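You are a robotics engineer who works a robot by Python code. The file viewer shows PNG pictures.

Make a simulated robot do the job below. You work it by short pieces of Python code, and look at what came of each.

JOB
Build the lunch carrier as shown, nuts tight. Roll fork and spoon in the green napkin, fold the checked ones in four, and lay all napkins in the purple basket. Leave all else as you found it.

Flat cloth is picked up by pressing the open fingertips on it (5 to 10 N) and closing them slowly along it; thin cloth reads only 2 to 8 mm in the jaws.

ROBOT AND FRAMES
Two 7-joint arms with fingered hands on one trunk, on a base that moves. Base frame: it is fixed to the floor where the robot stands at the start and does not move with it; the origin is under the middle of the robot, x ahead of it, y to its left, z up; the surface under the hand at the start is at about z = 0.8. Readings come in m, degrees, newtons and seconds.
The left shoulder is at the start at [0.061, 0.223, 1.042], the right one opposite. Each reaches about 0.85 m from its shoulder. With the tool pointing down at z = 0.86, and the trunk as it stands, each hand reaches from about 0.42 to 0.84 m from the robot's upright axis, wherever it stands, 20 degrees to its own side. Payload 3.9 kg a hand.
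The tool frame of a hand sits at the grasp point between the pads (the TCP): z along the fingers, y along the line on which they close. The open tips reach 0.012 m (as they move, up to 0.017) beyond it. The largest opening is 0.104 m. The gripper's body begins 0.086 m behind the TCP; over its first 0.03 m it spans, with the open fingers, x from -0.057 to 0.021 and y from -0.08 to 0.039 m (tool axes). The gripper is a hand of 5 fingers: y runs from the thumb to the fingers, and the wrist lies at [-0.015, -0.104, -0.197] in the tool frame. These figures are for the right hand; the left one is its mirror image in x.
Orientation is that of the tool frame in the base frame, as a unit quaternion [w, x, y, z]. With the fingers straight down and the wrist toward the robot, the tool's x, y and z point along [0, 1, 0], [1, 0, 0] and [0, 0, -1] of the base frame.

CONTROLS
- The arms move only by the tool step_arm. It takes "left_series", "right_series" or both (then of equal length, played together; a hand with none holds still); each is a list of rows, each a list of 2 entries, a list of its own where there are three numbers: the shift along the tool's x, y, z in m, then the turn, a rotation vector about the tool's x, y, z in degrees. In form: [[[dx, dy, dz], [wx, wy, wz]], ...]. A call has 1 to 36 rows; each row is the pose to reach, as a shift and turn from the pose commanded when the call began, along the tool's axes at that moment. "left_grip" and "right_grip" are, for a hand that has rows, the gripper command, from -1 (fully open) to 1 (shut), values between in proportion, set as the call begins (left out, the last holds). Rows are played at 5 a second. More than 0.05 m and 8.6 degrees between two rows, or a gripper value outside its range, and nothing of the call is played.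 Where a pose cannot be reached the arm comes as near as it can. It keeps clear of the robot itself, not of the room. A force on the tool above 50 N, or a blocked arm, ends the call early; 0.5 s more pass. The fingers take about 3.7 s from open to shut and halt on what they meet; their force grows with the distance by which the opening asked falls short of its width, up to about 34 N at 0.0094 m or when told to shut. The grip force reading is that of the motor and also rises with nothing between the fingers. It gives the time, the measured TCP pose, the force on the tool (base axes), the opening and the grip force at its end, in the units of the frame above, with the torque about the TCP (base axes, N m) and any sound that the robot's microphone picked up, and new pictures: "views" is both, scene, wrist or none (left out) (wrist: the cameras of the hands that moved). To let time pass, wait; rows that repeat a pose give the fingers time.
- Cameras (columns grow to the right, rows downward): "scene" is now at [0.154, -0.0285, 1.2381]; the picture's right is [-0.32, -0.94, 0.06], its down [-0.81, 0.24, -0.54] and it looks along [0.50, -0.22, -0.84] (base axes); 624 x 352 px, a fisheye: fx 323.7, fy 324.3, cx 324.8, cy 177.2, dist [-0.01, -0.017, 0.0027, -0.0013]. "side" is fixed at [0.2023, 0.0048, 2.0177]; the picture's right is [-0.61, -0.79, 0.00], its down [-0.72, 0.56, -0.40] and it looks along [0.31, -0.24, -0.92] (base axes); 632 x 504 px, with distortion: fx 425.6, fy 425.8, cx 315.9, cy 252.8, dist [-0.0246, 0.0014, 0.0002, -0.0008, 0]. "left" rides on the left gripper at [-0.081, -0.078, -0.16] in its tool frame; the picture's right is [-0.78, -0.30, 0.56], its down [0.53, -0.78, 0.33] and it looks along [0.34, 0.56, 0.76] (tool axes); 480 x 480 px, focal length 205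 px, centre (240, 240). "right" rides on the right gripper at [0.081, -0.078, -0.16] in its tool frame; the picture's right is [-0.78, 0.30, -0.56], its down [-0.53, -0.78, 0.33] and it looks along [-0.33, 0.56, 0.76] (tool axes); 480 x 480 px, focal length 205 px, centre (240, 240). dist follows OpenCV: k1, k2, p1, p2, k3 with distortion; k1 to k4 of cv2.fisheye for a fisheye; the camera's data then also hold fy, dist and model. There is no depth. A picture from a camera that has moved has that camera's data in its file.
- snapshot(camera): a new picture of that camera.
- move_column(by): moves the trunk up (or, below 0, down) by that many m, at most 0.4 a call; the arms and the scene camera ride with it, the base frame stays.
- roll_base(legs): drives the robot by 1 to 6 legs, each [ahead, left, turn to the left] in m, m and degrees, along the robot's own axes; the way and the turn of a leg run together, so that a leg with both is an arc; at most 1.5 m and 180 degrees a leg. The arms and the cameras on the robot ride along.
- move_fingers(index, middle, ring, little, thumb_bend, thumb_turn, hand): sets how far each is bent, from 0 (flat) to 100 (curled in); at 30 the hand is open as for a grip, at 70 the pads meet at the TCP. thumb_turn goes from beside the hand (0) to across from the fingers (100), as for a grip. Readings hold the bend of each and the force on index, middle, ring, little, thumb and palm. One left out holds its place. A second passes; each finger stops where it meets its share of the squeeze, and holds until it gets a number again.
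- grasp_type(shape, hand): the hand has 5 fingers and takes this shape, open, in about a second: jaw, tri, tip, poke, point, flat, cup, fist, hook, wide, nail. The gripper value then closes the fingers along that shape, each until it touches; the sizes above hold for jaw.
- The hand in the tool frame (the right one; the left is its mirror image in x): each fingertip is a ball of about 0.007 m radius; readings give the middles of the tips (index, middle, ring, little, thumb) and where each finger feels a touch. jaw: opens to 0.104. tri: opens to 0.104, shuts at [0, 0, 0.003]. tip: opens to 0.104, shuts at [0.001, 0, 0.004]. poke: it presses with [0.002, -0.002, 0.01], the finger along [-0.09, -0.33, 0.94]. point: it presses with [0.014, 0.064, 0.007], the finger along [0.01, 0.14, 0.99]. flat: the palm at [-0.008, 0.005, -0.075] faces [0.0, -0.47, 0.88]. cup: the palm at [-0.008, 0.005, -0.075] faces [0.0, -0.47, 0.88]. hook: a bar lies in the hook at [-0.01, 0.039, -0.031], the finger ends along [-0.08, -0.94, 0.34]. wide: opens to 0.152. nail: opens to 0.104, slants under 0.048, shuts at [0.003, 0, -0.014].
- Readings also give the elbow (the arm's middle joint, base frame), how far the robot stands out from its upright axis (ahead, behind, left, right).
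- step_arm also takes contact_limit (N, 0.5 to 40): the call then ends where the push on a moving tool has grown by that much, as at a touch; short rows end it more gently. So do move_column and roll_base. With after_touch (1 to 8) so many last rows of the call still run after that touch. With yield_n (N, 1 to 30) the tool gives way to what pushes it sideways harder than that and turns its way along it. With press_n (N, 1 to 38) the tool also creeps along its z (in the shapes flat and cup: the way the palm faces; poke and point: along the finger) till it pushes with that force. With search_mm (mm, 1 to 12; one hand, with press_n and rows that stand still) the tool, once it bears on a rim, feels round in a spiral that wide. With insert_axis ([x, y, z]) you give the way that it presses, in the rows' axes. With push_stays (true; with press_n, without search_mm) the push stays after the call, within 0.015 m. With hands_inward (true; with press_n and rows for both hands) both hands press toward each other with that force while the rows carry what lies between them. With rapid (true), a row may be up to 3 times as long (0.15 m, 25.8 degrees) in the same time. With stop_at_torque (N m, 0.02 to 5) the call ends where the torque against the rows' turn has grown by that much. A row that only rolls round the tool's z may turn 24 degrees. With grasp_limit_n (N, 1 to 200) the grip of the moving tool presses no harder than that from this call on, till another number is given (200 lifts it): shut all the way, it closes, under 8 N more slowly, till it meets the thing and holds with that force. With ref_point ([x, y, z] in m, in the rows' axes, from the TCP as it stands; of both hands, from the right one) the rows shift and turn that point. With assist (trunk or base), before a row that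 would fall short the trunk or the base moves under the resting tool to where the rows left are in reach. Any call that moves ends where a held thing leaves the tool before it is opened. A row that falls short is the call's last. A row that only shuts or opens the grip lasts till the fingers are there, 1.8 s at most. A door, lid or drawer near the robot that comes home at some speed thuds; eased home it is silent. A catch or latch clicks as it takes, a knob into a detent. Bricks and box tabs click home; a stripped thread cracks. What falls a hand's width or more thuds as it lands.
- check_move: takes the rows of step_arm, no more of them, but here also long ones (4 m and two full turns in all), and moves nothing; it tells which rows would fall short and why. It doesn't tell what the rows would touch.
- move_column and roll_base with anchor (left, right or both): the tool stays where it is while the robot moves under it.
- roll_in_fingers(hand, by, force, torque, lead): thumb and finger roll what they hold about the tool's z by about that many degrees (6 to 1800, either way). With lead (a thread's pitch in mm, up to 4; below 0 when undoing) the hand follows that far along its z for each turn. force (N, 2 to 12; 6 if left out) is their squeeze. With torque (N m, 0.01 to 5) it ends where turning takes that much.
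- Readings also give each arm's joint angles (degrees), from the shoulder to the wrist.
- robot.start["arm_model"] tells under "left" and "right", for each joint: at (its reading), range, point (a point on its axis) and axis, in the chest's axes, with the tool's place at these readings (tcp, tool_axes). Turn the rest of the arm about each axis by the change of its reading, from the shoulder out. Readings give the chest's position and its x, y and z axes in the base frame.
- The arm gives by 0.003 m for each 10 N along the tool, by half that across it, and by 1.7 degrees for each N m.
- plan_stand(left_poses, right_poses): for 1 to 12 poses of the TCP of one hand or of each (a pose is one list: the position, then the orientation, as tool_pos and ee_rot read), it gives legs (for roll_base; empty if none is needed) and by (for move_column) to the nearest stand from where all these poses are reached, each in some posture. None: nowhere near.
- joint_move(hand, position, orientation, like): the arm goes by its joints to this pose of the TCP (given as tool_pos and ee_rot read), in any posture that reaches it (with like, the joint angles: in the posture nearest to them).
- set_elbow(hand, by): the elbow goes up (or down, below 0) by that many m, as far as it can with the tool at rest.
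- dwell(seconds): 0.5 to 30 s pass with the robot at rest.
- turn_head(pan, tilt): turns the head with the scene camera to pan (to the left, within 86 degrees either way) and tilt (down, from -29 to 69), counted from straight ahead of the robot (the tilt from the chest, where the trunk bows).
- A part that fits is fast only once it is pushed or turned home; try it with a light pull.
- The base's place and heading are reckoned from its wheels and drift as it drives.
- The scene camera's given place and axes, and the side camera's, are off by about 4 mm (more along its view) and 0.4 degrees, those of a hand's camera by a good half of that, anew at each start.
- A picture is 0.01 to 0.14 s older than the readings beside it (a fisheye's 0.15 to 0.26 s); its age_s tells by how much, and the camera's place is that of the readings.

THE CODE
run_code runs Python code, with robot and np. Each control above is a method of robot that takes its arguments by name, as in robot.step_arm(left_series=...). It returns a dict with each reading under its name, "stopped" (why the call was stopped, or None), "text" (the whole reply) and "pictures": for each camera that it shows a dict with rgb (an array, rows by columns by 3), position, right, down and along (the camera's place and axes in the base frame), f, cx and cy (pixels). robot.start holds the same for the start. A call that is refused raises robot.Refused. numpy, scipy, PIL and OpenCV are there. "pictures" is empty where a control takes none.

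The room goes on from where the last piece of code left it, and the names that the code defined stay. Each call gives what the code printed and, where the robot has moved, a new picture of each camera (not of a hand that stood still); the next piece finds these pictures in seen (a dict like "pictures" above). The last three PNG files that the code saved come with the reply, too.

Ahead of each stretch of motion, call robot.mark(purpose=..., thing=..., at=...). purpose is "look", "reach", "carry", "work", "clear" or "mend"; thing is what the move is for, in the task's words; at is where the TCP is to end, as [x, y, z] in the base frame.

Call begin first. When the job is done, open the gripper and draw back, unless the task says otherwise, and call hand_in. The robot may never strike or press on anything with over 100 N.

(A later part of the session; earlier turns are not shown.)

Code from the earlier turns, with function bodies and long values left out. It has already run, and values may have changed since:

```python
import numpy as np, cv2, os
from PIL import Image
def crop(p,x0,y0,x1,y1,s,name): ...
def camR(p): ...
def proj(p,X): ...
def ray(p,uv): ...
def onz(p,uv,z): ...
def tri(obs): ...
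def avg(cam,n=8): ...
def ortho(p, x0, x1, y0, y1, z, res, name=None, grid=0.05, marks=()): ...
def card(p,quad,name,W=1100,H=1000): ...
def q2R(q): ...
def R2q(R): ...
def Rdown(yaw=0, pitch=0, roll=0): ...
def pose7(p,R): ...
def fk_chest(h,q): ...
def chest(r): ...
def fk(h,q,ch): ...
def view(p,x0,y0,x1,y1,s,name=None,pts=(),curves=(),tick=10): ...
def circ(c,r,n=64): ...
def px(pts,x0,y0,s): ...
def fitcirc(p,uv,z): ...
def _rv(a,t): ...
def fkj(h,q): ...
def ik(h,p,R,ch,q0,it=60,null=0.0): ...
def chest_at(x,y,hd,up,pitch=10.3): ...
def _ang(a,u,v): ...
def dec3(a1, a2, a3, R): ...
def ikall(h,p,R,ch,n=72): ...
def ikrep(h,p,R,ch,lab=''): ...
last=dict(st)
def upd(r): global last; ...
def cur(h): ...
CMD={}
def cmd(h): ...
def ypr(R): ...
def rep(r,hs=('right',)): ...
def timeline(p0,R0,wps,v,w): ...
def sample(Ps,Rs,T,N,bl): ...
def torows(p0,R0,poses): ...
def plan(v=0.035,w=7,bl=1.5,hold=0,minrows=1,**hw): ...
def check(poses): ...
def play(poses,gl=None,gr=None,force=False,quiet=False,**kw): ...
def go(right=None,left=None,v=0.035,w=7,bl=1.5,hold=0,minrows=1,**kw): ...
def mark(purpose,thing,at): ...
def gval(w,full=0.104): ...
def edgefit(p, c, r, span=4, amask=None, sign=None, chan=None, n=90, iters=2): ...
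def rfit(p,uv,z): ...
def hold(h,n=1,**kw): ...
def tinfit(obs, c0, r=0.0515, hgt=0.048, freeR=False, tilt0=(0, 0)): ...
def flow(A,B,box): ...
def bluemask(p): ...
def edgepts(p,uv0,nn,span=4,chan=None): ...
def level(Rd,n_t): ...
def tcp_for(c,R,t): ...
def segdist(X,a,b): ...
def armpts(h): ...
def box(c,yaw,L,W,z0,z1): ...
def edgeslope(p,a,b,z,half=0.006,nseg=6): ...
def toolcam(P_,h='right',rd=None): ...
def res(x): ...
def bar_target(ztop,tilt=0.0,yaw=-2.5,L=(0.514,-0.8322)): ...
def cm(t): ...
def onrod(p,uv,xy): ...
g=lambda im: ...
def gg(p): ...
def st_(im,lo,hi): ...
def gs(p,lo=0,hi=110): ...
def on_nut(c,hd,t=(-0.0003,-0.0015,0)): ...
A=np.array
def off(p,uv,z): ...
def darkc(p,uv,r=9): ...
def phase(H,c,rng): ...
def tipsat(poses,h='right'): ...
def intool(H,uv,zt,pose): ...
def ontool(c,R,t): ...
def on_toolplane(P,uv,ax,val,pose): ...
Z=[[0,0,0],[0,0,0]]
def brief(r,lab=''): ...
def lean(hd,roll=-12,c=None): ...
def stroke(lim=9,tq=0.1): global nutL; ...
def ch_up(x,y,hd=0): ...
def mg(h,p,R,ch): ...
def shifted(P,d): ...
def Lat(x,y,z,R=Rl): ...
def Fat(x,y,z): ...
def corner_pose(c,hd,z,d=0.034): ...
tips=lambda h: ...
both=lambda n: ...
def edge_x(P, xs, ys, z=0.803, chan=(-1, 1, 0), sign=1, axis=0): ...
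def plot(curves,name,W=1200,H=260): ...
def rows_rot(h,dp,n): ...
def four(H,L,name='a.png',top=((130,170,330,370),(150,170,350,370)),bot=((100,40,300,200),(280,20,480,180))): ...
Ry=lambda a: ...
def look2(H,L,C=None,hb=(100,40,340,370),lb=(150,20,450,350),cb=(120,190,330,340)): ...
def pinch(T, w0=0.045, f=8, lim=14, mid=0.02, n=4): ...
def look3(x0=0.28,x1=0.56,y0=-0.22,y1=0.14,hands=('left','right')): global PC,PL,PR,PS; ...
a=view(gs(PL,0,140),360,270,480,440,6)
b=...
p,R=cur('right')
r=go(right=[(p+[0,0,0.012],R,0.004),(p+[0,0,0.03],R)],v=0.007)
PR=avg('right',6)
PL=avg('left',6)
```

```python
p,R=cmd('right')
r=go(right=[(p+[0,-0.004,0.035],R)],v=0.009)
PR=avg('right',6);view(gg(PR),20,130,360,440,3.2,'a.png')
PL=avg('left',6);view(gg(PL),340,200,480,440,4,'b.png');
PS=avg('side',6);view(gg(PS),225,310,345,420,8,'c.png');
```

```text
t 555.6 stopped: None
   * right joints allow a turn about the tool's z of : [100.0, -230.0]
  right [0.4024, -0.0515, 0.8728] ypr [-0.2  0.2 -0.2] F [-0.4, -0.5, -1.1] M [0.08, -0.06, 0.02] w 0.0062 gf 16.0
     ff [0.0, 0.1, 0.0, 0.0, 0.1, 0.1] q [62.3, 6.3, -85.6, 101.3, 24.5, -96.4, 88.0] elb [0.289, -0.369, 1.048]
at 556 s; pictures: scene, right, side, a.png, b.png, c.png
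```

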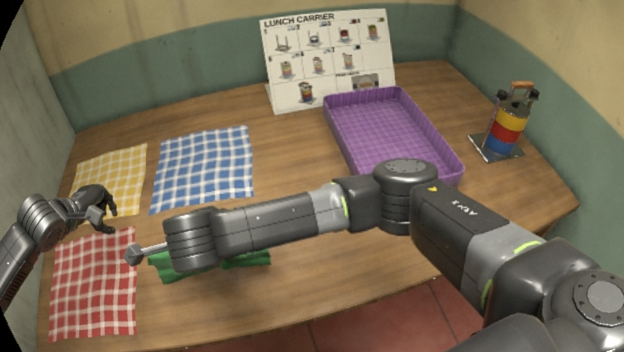

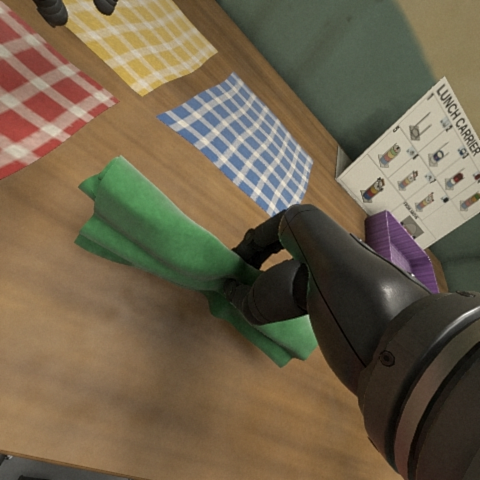

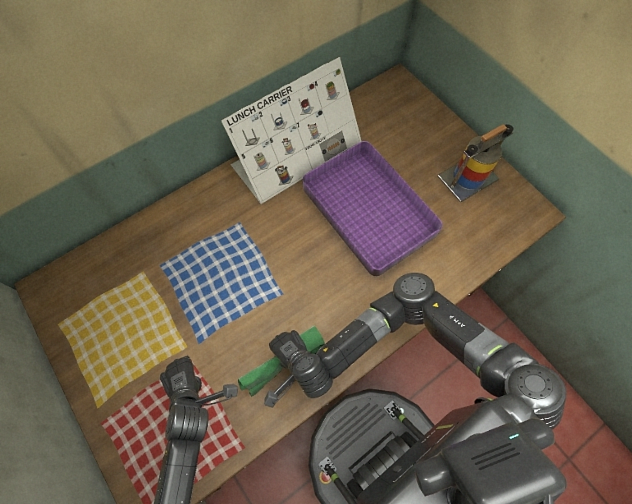

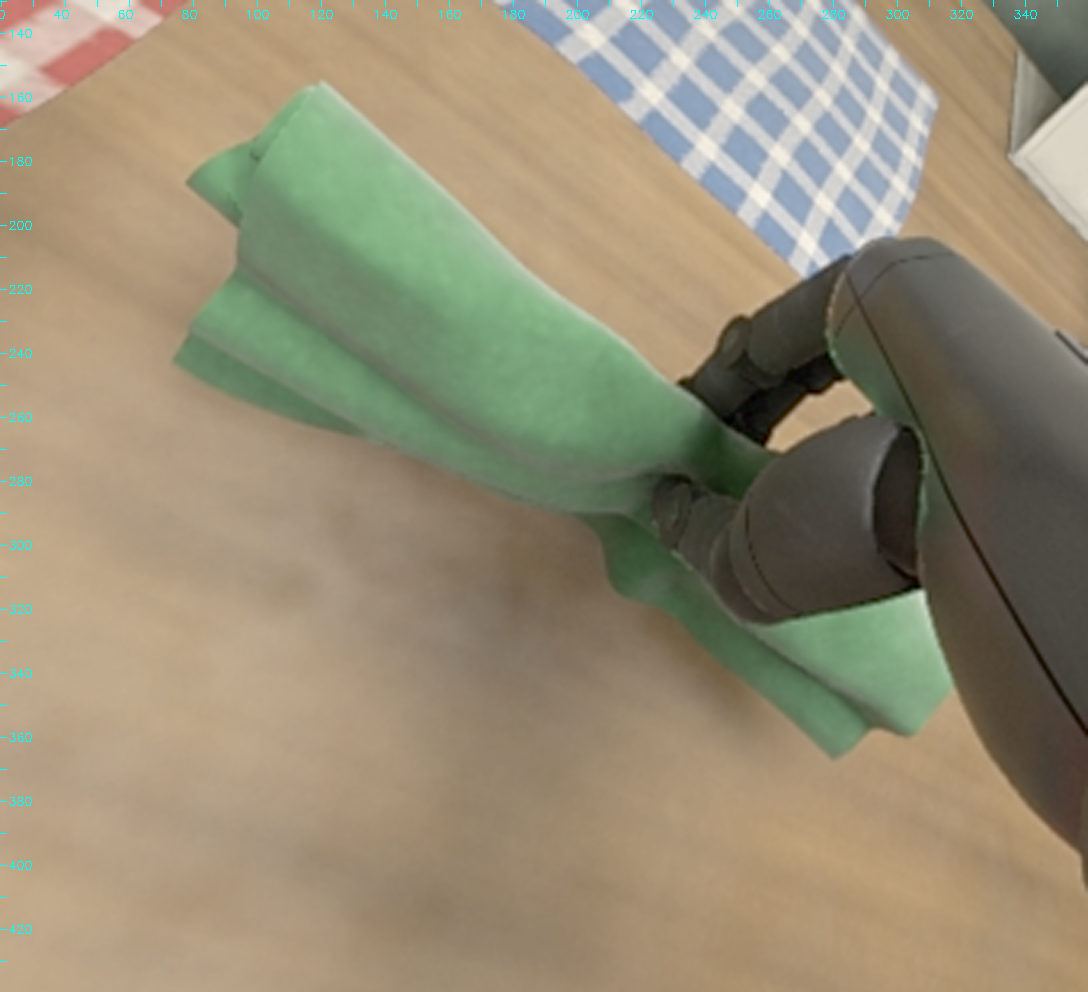

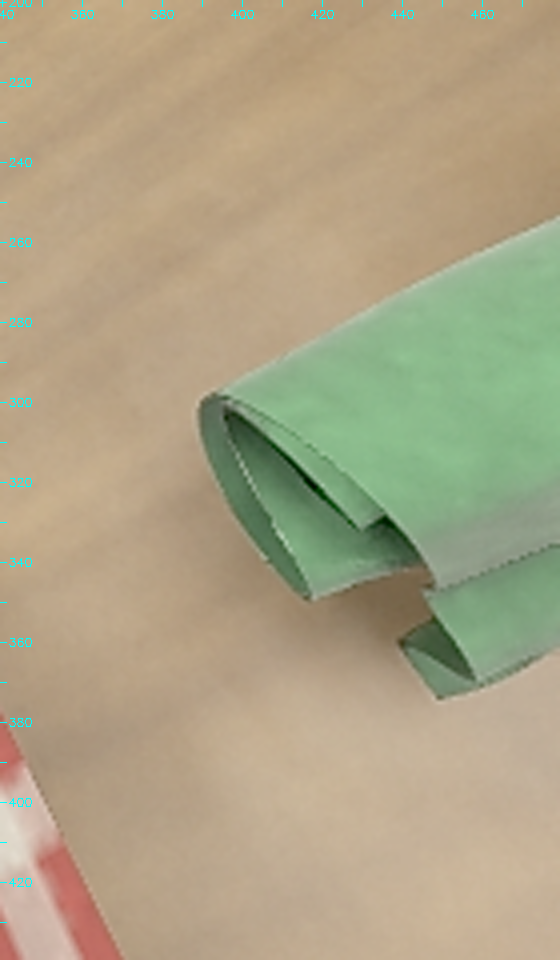

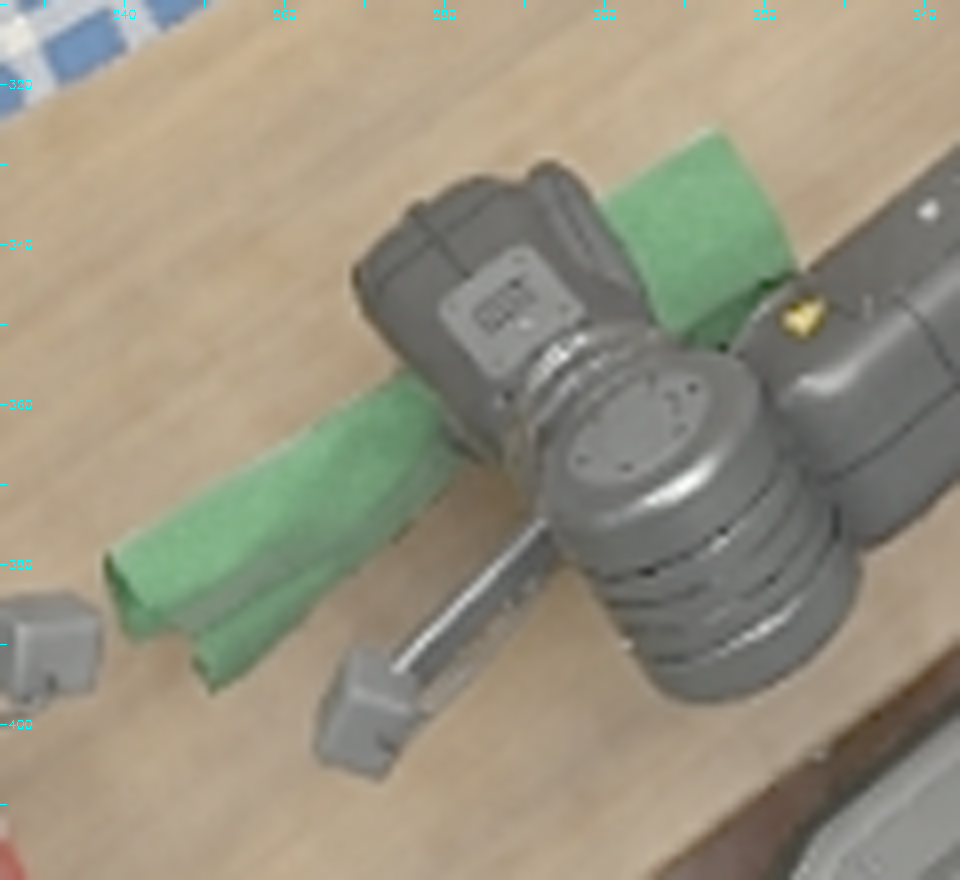

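```python
p,R=cmd('right')
mark('carry','green napkin',[0.61,-0.55,0.93])
wp=[(A([0.41,-0.11,0.92]),Rdown(6,0,0)),(A([0.45,-0.28,0.94]),Rdown(40,0,0)),(A([0.51,-0.46,0.935]),Rdown(87.5,0,0))]
ch=chest(last)
for w_ in wp: ikrep('right',*w_,ch)
r=go(right=wp,v=0.025,w=5,bl=2.5)
print(r['stands out'])
r=upd(robot.roll_base(legs=[[0.10,-0.075,0]])); CMD.clear(); rep(r,('right','left')); print(r['robot x, y, heading'],r['stands out'])
PR=avg('right',4);Image.fromarray(cv2.resize(gg(PR)['rgb'],None,fx=2,fy=2,interpolation=cv2.INTER_CUBIC)).save('a.png')
```

```text
35 mg 31 [ 100.   14. -116.  113.   49.  -71.  107.] elb [ 0.32 -0.41  1.25] range y [-0.44 -0.22] z [0.91 1.38]
    36 mg 32 [  97.   53. -110.  112.   69.  -40.   30.] elb [ 0.21 -0.6   1.22] range y [-0.6  -0.24] z [0.92 1.35]
    37 mg 37 [ 81.  51. -87.  60. 124. -78. -85.] elb [ 0.22 -0.59  1.17] range y [-0.59 -0.33] z [1.03 1.28]
t 561.3 stopped: None
   * right joints allow a turn about the tool's z of : [240.0, -80.0]
  right [0.5098, -0.4599, 0.9328] ypr [87.4 -0.1  0.5] F [-0.5, -0.2, -0.9] M [0.03, -0.08, -0.06] w 0.0059 gf 16.0
     ff [0.1, 0.1, 0.0, 0.1, 0.1, 0.1] q [72.2, 49.4, -68.5, 60.3, 112.5, -83.5, -81.1] elb [0.218, -0.59, 1.137]
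[0.59, 0.36, 0.58, 0.53]
t 568.5 stopped: None
  right [0.6104, -0.5358, 0.9318] ypr [87.4 -0.2  0.2] F [-0.7, -0.7, -1.1] M [0.1, -0.09, -0.07] w 0.0059 gf 15.8
     ff [0.0, 0.1, 0.1, 0.1, 0.0, 0.0] q [72.1, 49.4, -68.5, 60.3, 112.3, -83.3, -81.3] elb [0.317, -0.665, 1.137]
  left [0.6008, 0.0779, 0.92] ypr [-10.    8.1  -0.2] F [0.2, -0.1, 0.1] M [-0.01, 0.04, 0.01] w 0.025 gf 0.2
     ff [0.1, 0.0, 0.1, 0.0, 0.0, 0.0] q [55.1, 64.4, -64.4, 109.6, 44.7, -51.3, 43.2] elb [0.236, 0.305, 1.118]
[0.0852, -0.2028, -0.0] [0.59, 0.36, 0.58, 0.53]
at 569 s; pictures: scene, right, left, side, a.png
```

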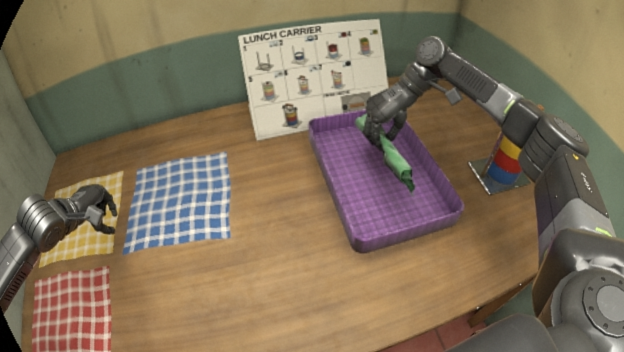

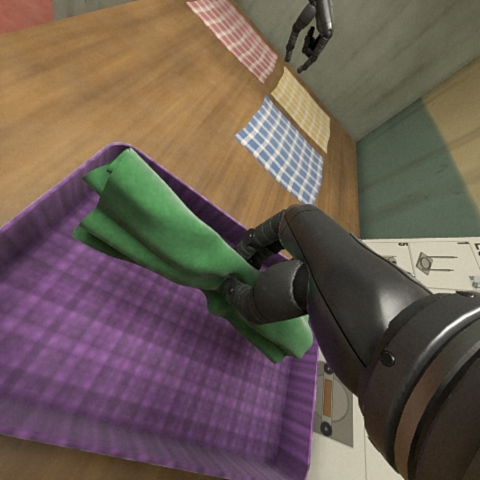

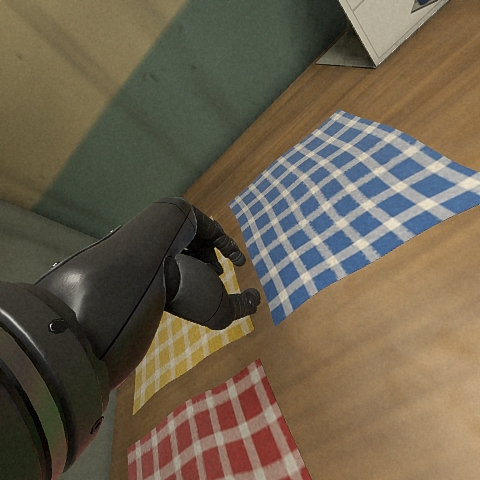

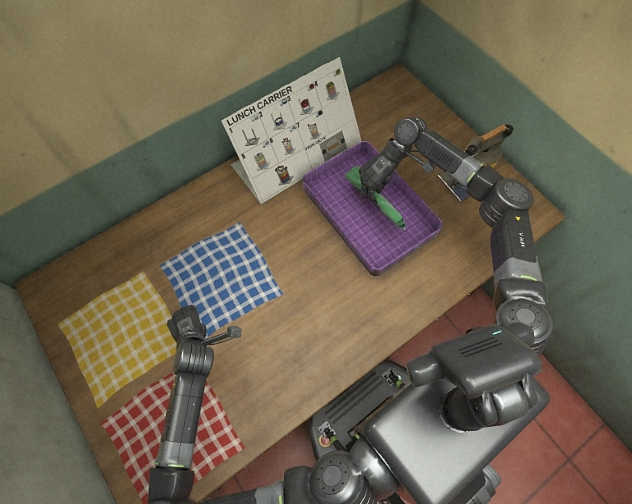

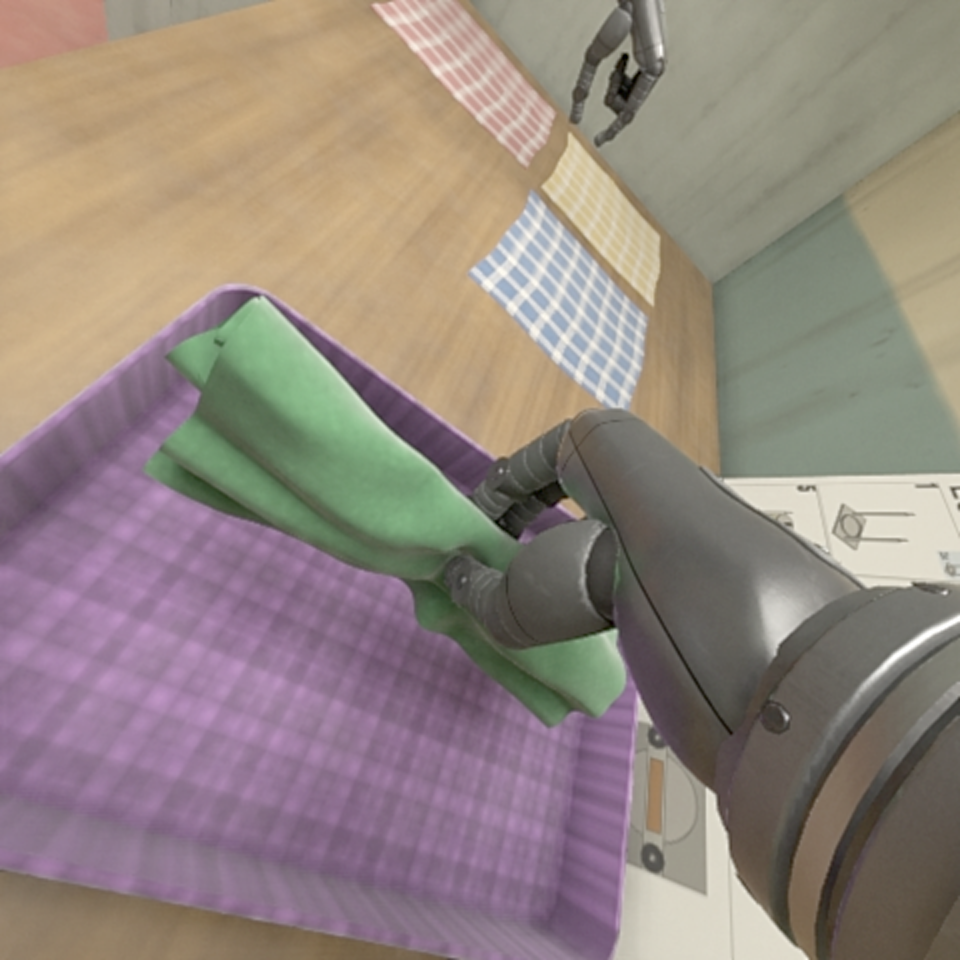

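```python
PR=avg('right',8);PC=avg('scene',10);PS=avg('side',10)
a=ortho(gg(PR),0.38,0.88,-0.74,-0.36,0.86,0.0007);b=ortho(gg(shifted(PC,[0,-0.013,0])),0.38,0.88,-0.74,-0.36,0.86,0.0007)
Image.fromarray(np.hstack([a,b])).save('a.png')
a=view(gg(PC),340,100,440,205,8);b=view(gg(PS),335,150,425,255,8)
Image.fromarray(np.hstack([a,b])).save('b.png')
view(gg(PR),50,130,330,390,4,'c.png');
```

```text
at 569 s; pictures: a.png, b.png, c.png
```

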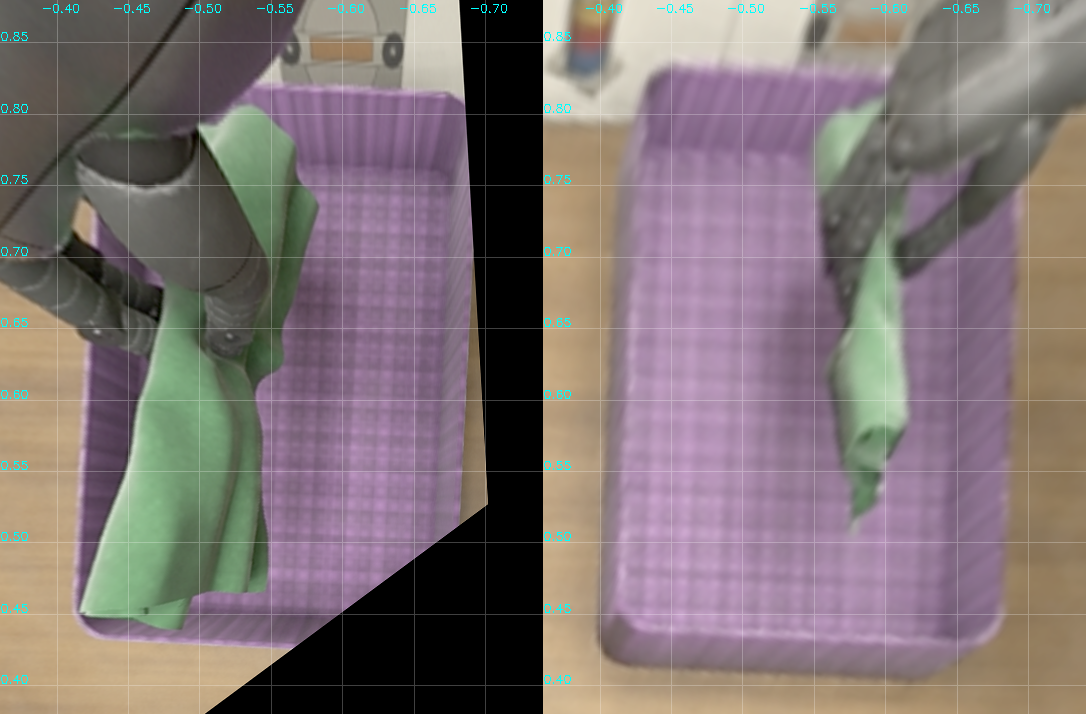

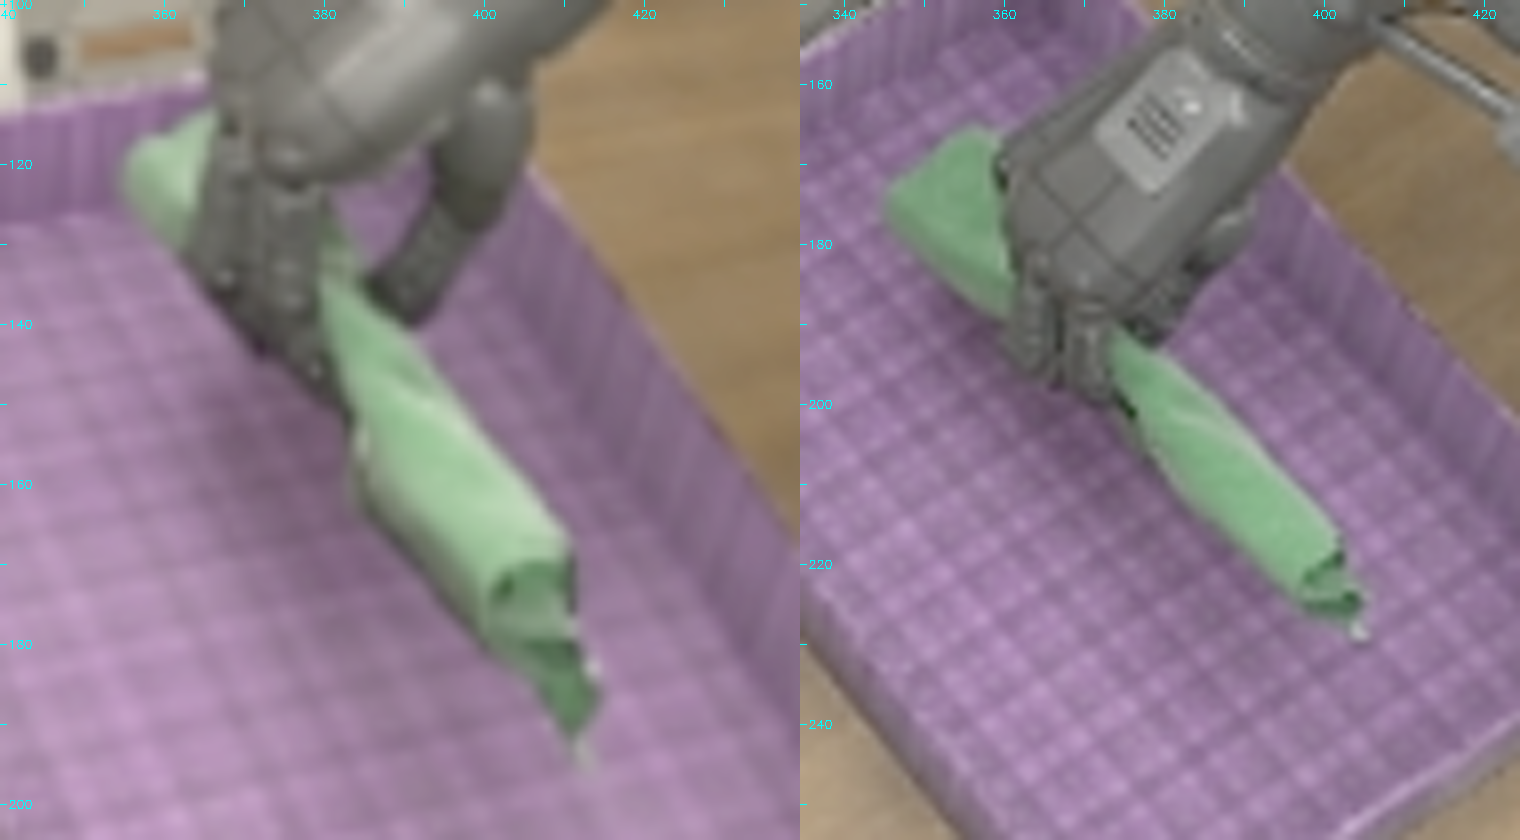

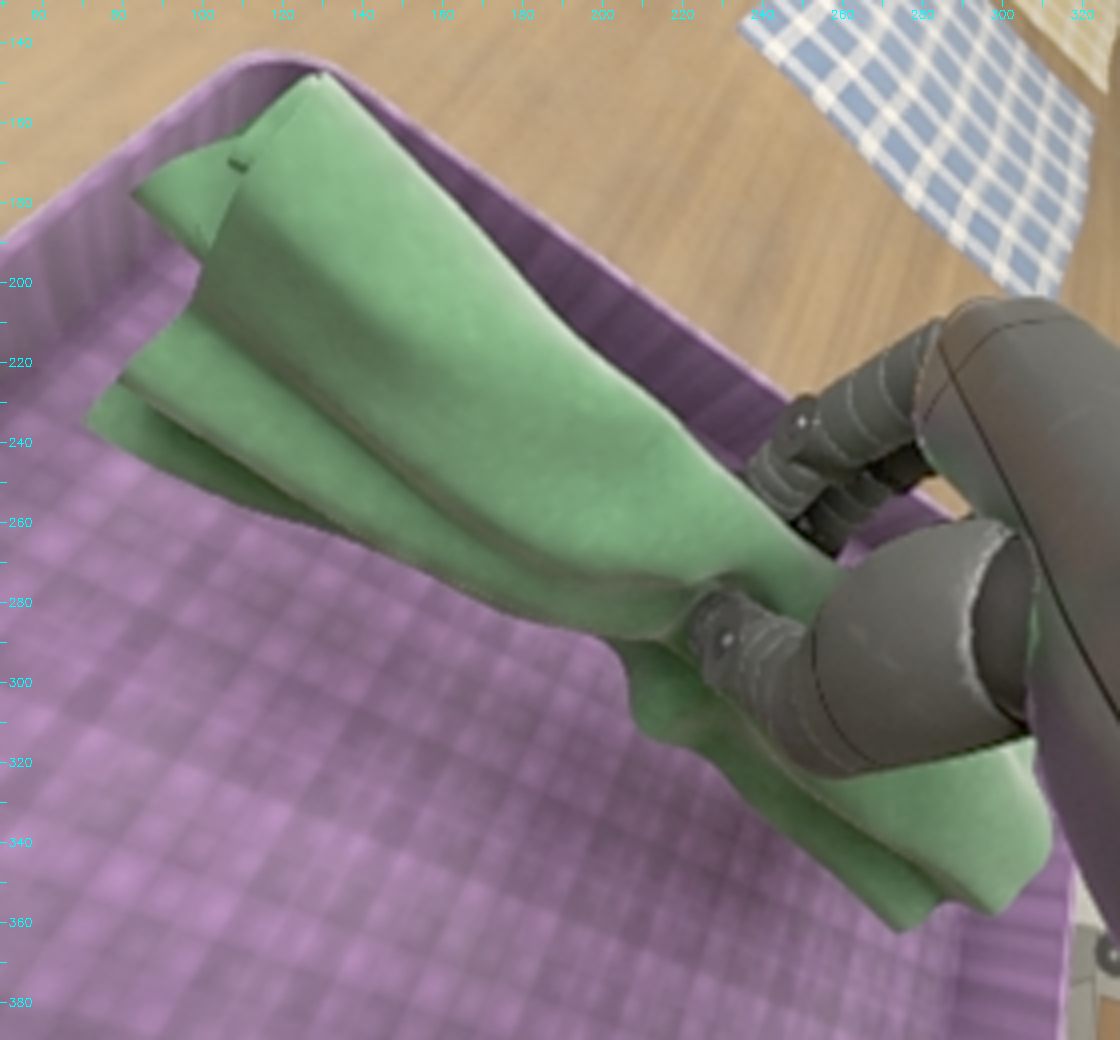

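```python
S=shifted(PS,[-0.003,-0.007,0]);C=shifted(PC,[0,-0.013,0])
print('tail corner',tri([(PR,A([71,236.])),(C,A([412.5,196])),(S,A([404.5,229]))]))
print('first crease',tri([(PR,A([83,177.])),(C,A([410.5,179.5]))]))
print('top',tri([(PR,A([130,148.])),(C,A([404,170.5]))]))
print('far tail corner', onz(PR,A([275,362.]),0.89),onz(PR,A([275,362.]),0.88),onz(PR,A([275,362.]),0.87))
print(cur('right')[0])
ch=chest(last)
for p,R in [(A([0.61,-0.53,0.865]),Rdown(87.5,-4,0)),(A([0.607,-0.63,0.82]),Rdown(87.5,4,0))]: ikrep('right',p,R,ch)
```

```text
tail corner (array([ 0.4798, -0.5534,  0.8979]), [array([ 7. , -0.9]), array([0.9, 0.7]), array([ 0.7, -0.1])])
first crease (array([ 0.4784, -0.5351,  0.9579]), [array([ 8.1, -0.2]), array([1.9, 0.9])])
top (array([ 0.4895, -0.5173,  0.9805]), [array([-0.2, -0. ]), array([-0., -0.])])
far tail corner [ 0.7101 -0.5855  0.89  ] [ 0.7192 -0.5843  0.88  ] [ 0.7283 -0.5831  0.87  ]
[ 0.6104 -0.5358  0.9318]
    46 mg 43 [ 75.  47. -86.  58. 119. -72. -86.] elb [ 0.33 -0.65  1.14] range y [-0.65 -0.4 ] z [1.   1.24]
    NONE
at 569 s; pictures: none, as the robot has not moved
```

```python
R1=Rdown(87.5,-2,-12)
ch=chest(last)
for p in [A([0.603,-0.53,0.875]),A([0.60,-0.625,0.82])]: ikrep('right',p,R1,ch)
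mark('carry','green napkin',[0.60,-0.625,0.82])
r=go(right=[(A([0.606,-0.532,0.905]),Rdown(87.5,-1,-9)),(A([0.603,-0.53,0.875]),R1)],v=0.01,w=3)
PR=avg('right',8);PC=avg('scene',10);PS=avg('side',10)
a=view(gg(PC),340,110,440,215,8);b=view(gg(PS),335,150,425,255,8)
Image.fromarray(np.hstack([a,b])).save('b.png')
view(gg(PR),50,130,330,390,4,'c.png');
```

```text
45 mg 51 [ 64.  56. -70.  74. 110. -64. -86.] elb [ 0.28 -0.69  1.12] range y [-0.69 -0.37] z [0.97 1.27]
    56 mg 45 [  58.   54.  -66.   53.  115.  -70. -107.] elb [ 0.28 -0.68  1.1 ] range y [-0.69 -0.48] z [0.99 1.2 ]
t 570.8 stopped: None
   * right joints allow a turn about the tool's z of : [50.0, -110.0]
  right [0.6027, -0.5298, 0.8751] ypr [ 87.5  -1.8 -12.1] F [-1.0, -0.1, -0.9] M [0.01, -0.13, -0.08] w 0.0059 gf 15.9
     ff [0.0, 0.1, 0.1, 0.0, 0.1, 0.0] q [61.4, 56.1, -66.7, 74.7, 107.9, -64.7, -84.8] elb [0.276, -0.69, 1.113]
at 571 s; pictures: scene, right, side, b.png, c.png
```

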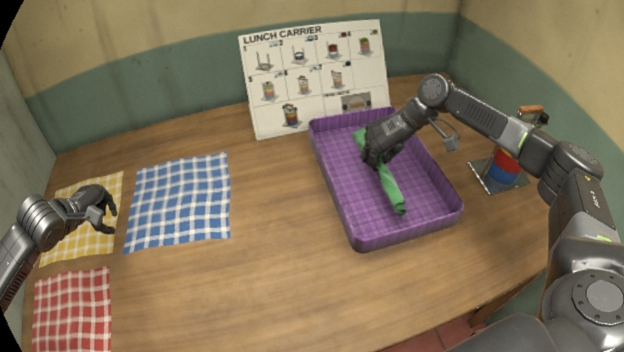

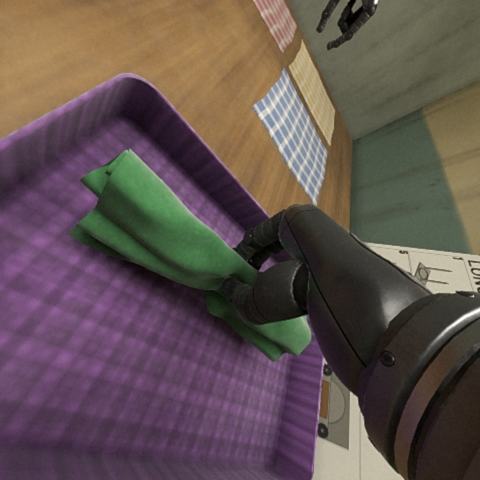

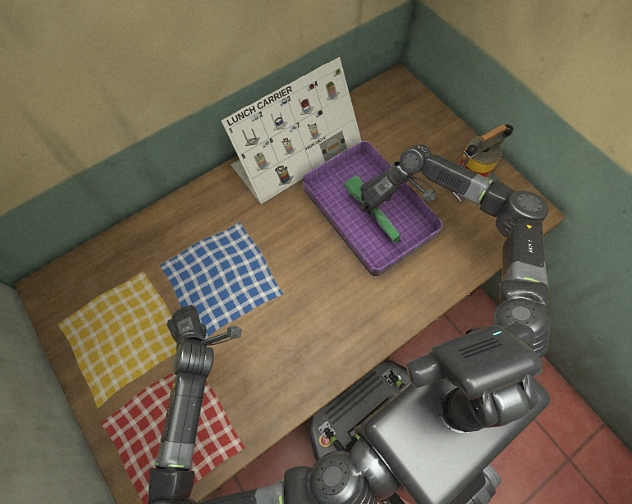

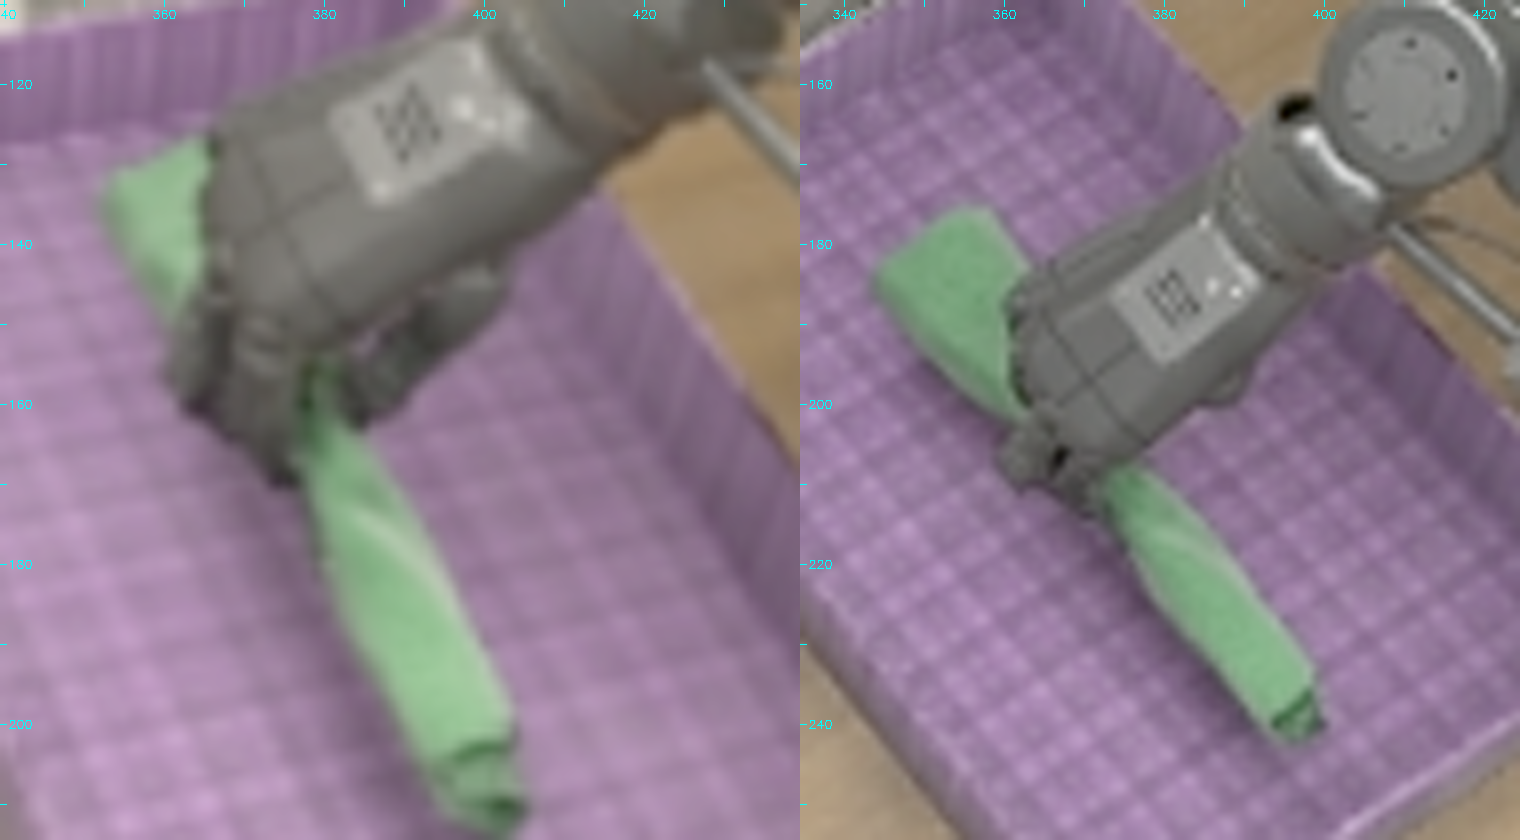

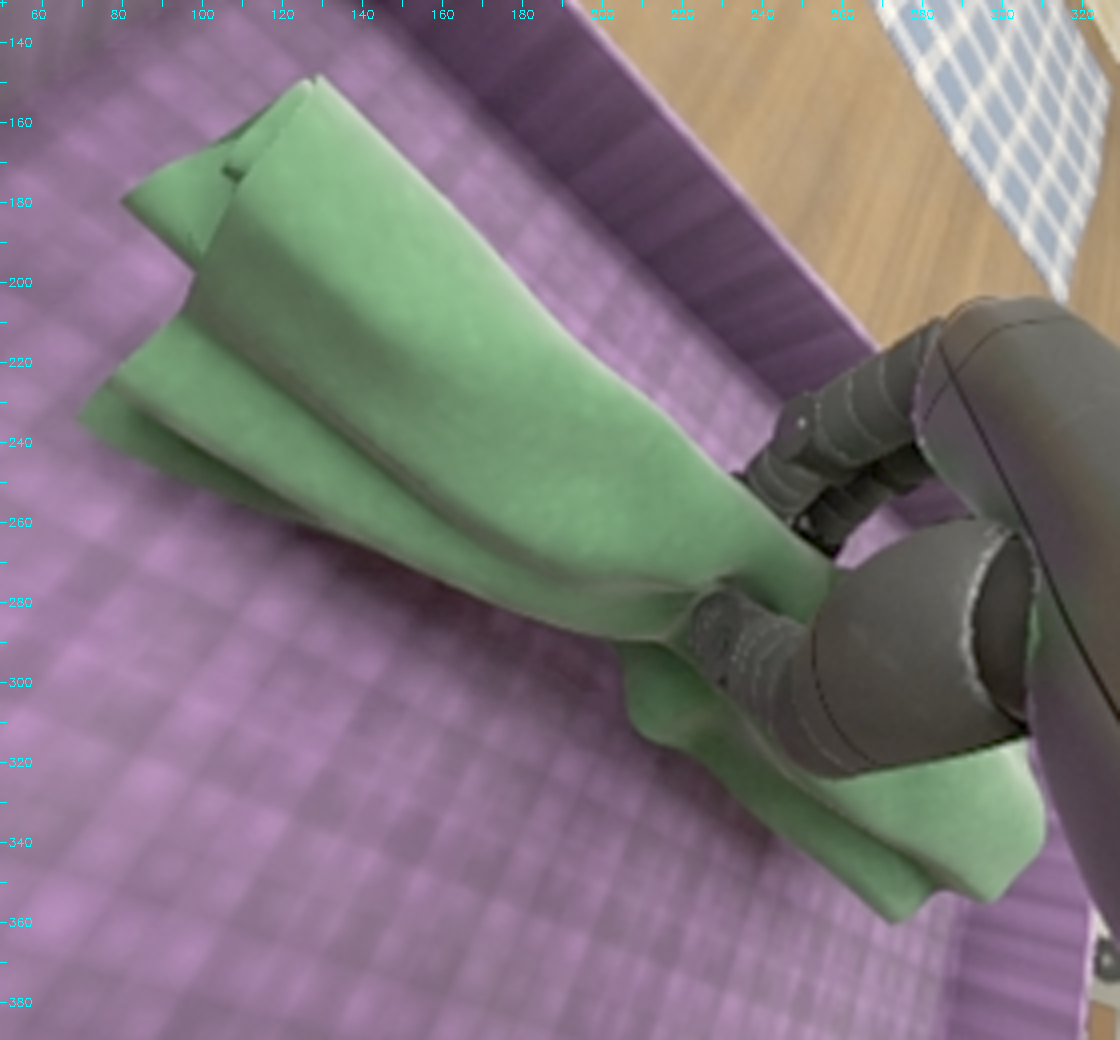

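```python
r=go(right=[(A([0.6025,-0.545,0.858]),R1),(A([0.6015,-0.575,0.845]),Rdown(87.5,0,-12)),(A([0.6005,-0.60,0.834]),Rdown(87.5,1,-11))],v=0.009,w=3)
PR=avg('right',8);PC=avg('scene',10);PS=avg('side',10)
a=view(gg(PC),350,110,450,215,8);b=view(gg(PS),345,150,435,255,8)
Image.fromarray(np.hstack([a,b])).save('b.png')
view(gg(PR),50,130,330,390,4,'c.png');
```

```text
t 573.6 stopped: None
   * right joints allow a turn about the tool's z of : [50.0, -90.0]
  right [0.6004, -0.6001, 0.8342] ypr [ 87.4   0.8 -11.3] F [-1.1, -0.6, -0.6] M [0.06, -0.12, -0.07] w 0.0055 gf 16.1
     ff [0.1, 0.1, 0.1, 0.1, 0.0, 0.0] q [58.0, 54.4, -64.9, 56.8, 115.9, -70.1, -103.4] elb [0.277, -0.684, 1.1]
at 574 s; pictures: scene, right, side, b.png, c.png
```

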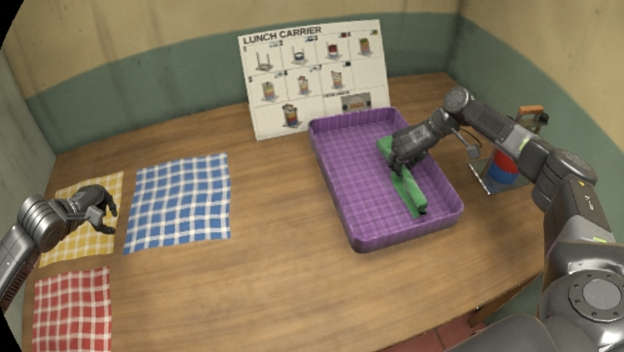

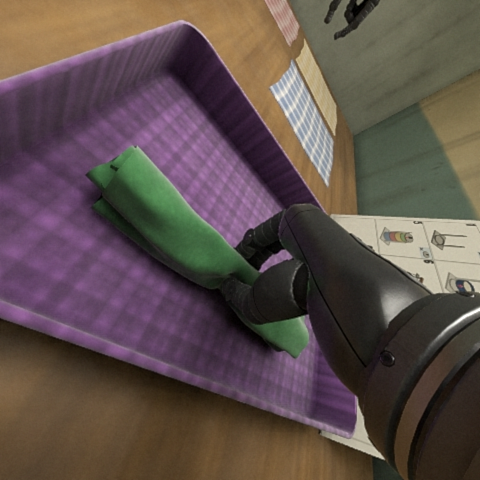

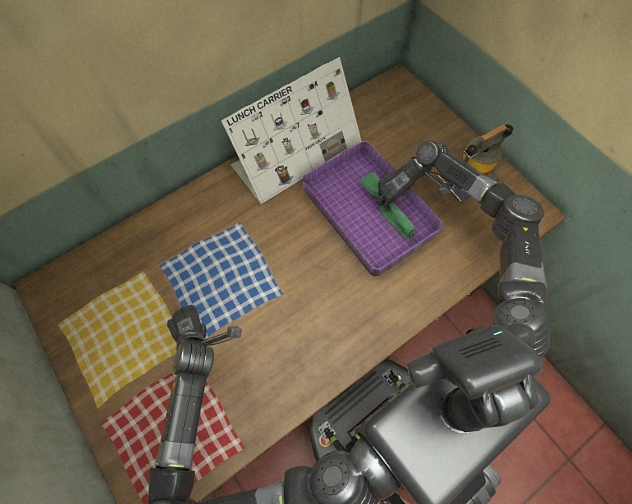

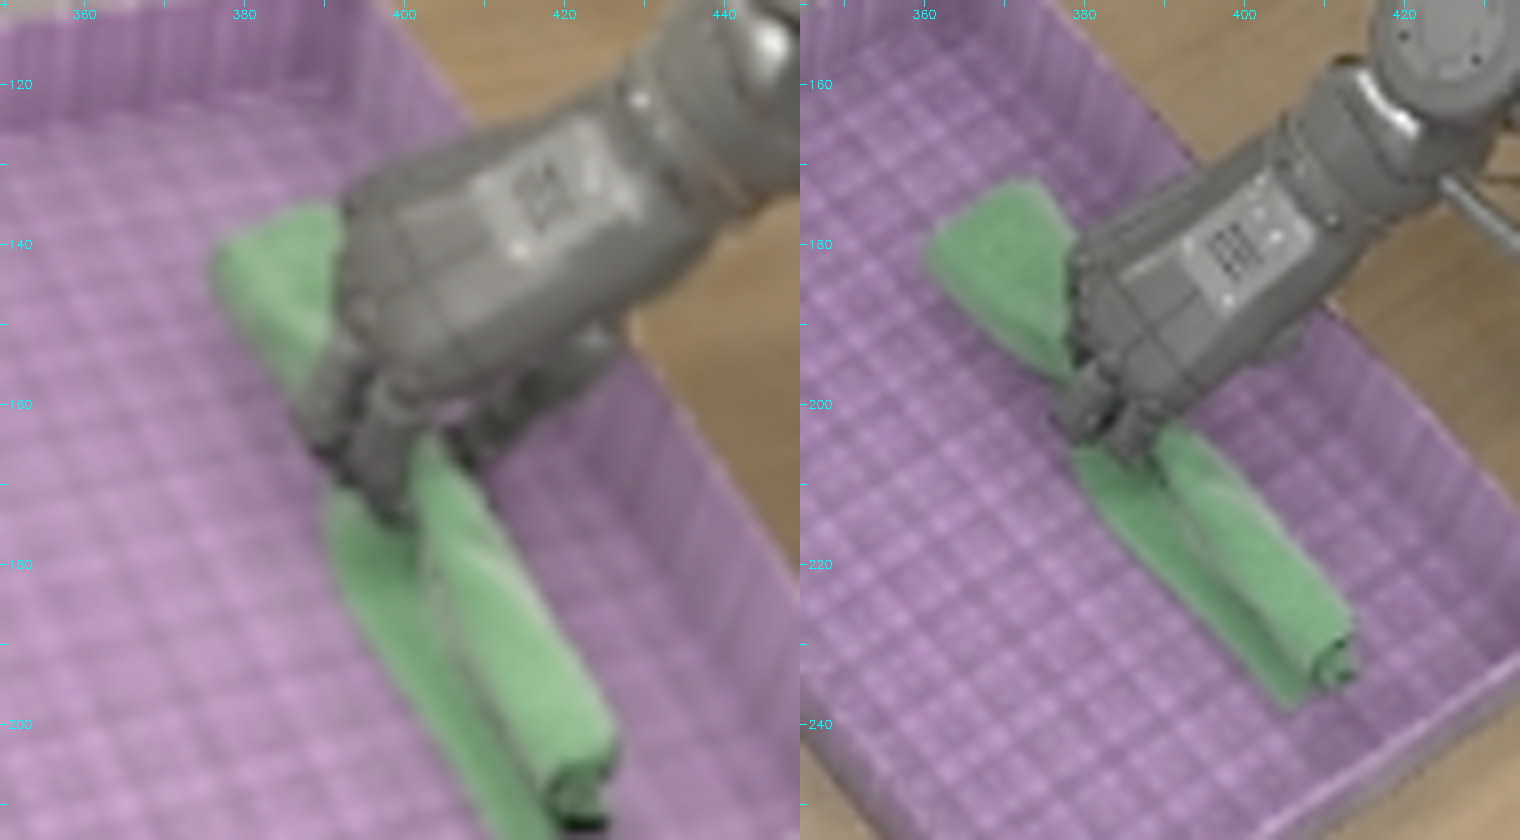

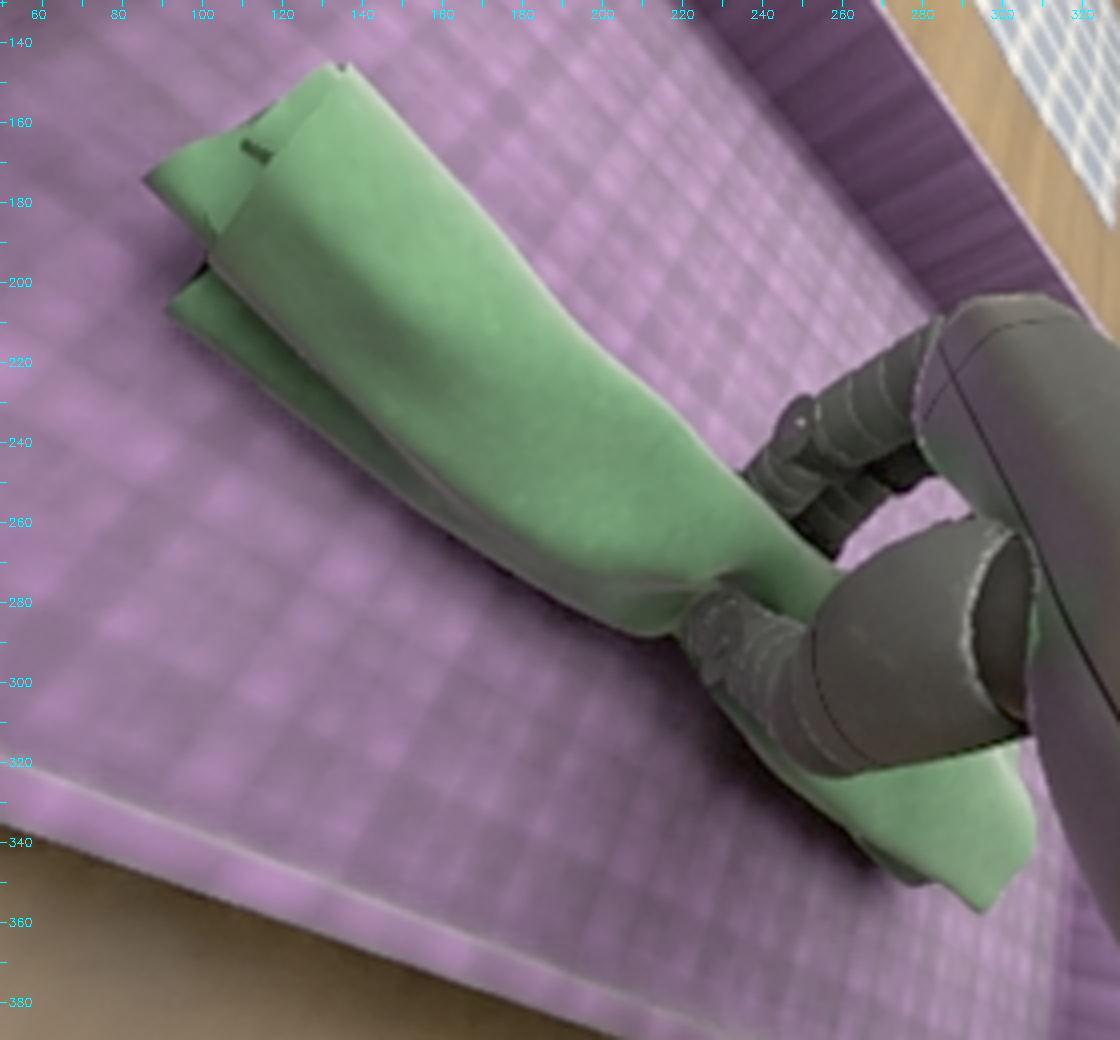

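```python
R2=Rdown(87.5,0,-6)
r=go(right=[(A([0.600,-0.618,0.827]),Rdown(87.5,0,-9)),(A([0.5995,-0.624,0.820]),R2,0.004)],v=0.007,w=3,contact_limit=3)
p,R=cmd('right')
mark('clear','green napkin',[0.59,-0.60,0.92])
r=go(right=[(p+[0,0.003,0.001],R)],minrows=6,gr=gval(0.034))
PR=avg('right',8);PC=avg('scene',10);PS=avg('side',10)
a=view(gg(PC),350,120,450,225,8);b=view(gg(PS),345,150,435,255,8)
Image.fromarray(np.hstack([a,b])).save('b.png')
view(gg(PR),50,130,330,390,4,'c.png');
```

```text
t 575.6 stopped: None
   * right joints allow a turn about the tool's z of : [60.0, -20.0]
  right [0.5992, -0.6233, 0.8212] ypr [87.5  0.3 -6.2] F [-0.5, -0.4, 0.4] M [0.02, -0.04, -0.02] w 0.0055 gf 16.1
     ff [0.1, 0.0, 0.0, 0.1, 0.0, 0.0] q [60.7, 49.1, -65.7, 43.0, 114.8, -78.0, -107.4] elb [0.301, -0.664, 1.097]
t 577.6 stopped: None
   * right joints allow a turn about the tool's z of : [60.0, -30.0]
  right [0.5997, -0.6214, 0.8212] ypr [87.5  0.3 -6.2] F [-0.6, -0.6, -0.1] M [0.09, -0.08, -0.05] w 0.0335 gf 0.0
     ff [0.0, 0.0, 0.0, 0.1, 0.1, 0.1] q [60.6, 49.1, -65.6, 43.5, 114.7, -77.7, -107.0] elb [0.301, -0.664, 1.096]
at 578 s; pictures: scene, right, side, b.png, c.png
```

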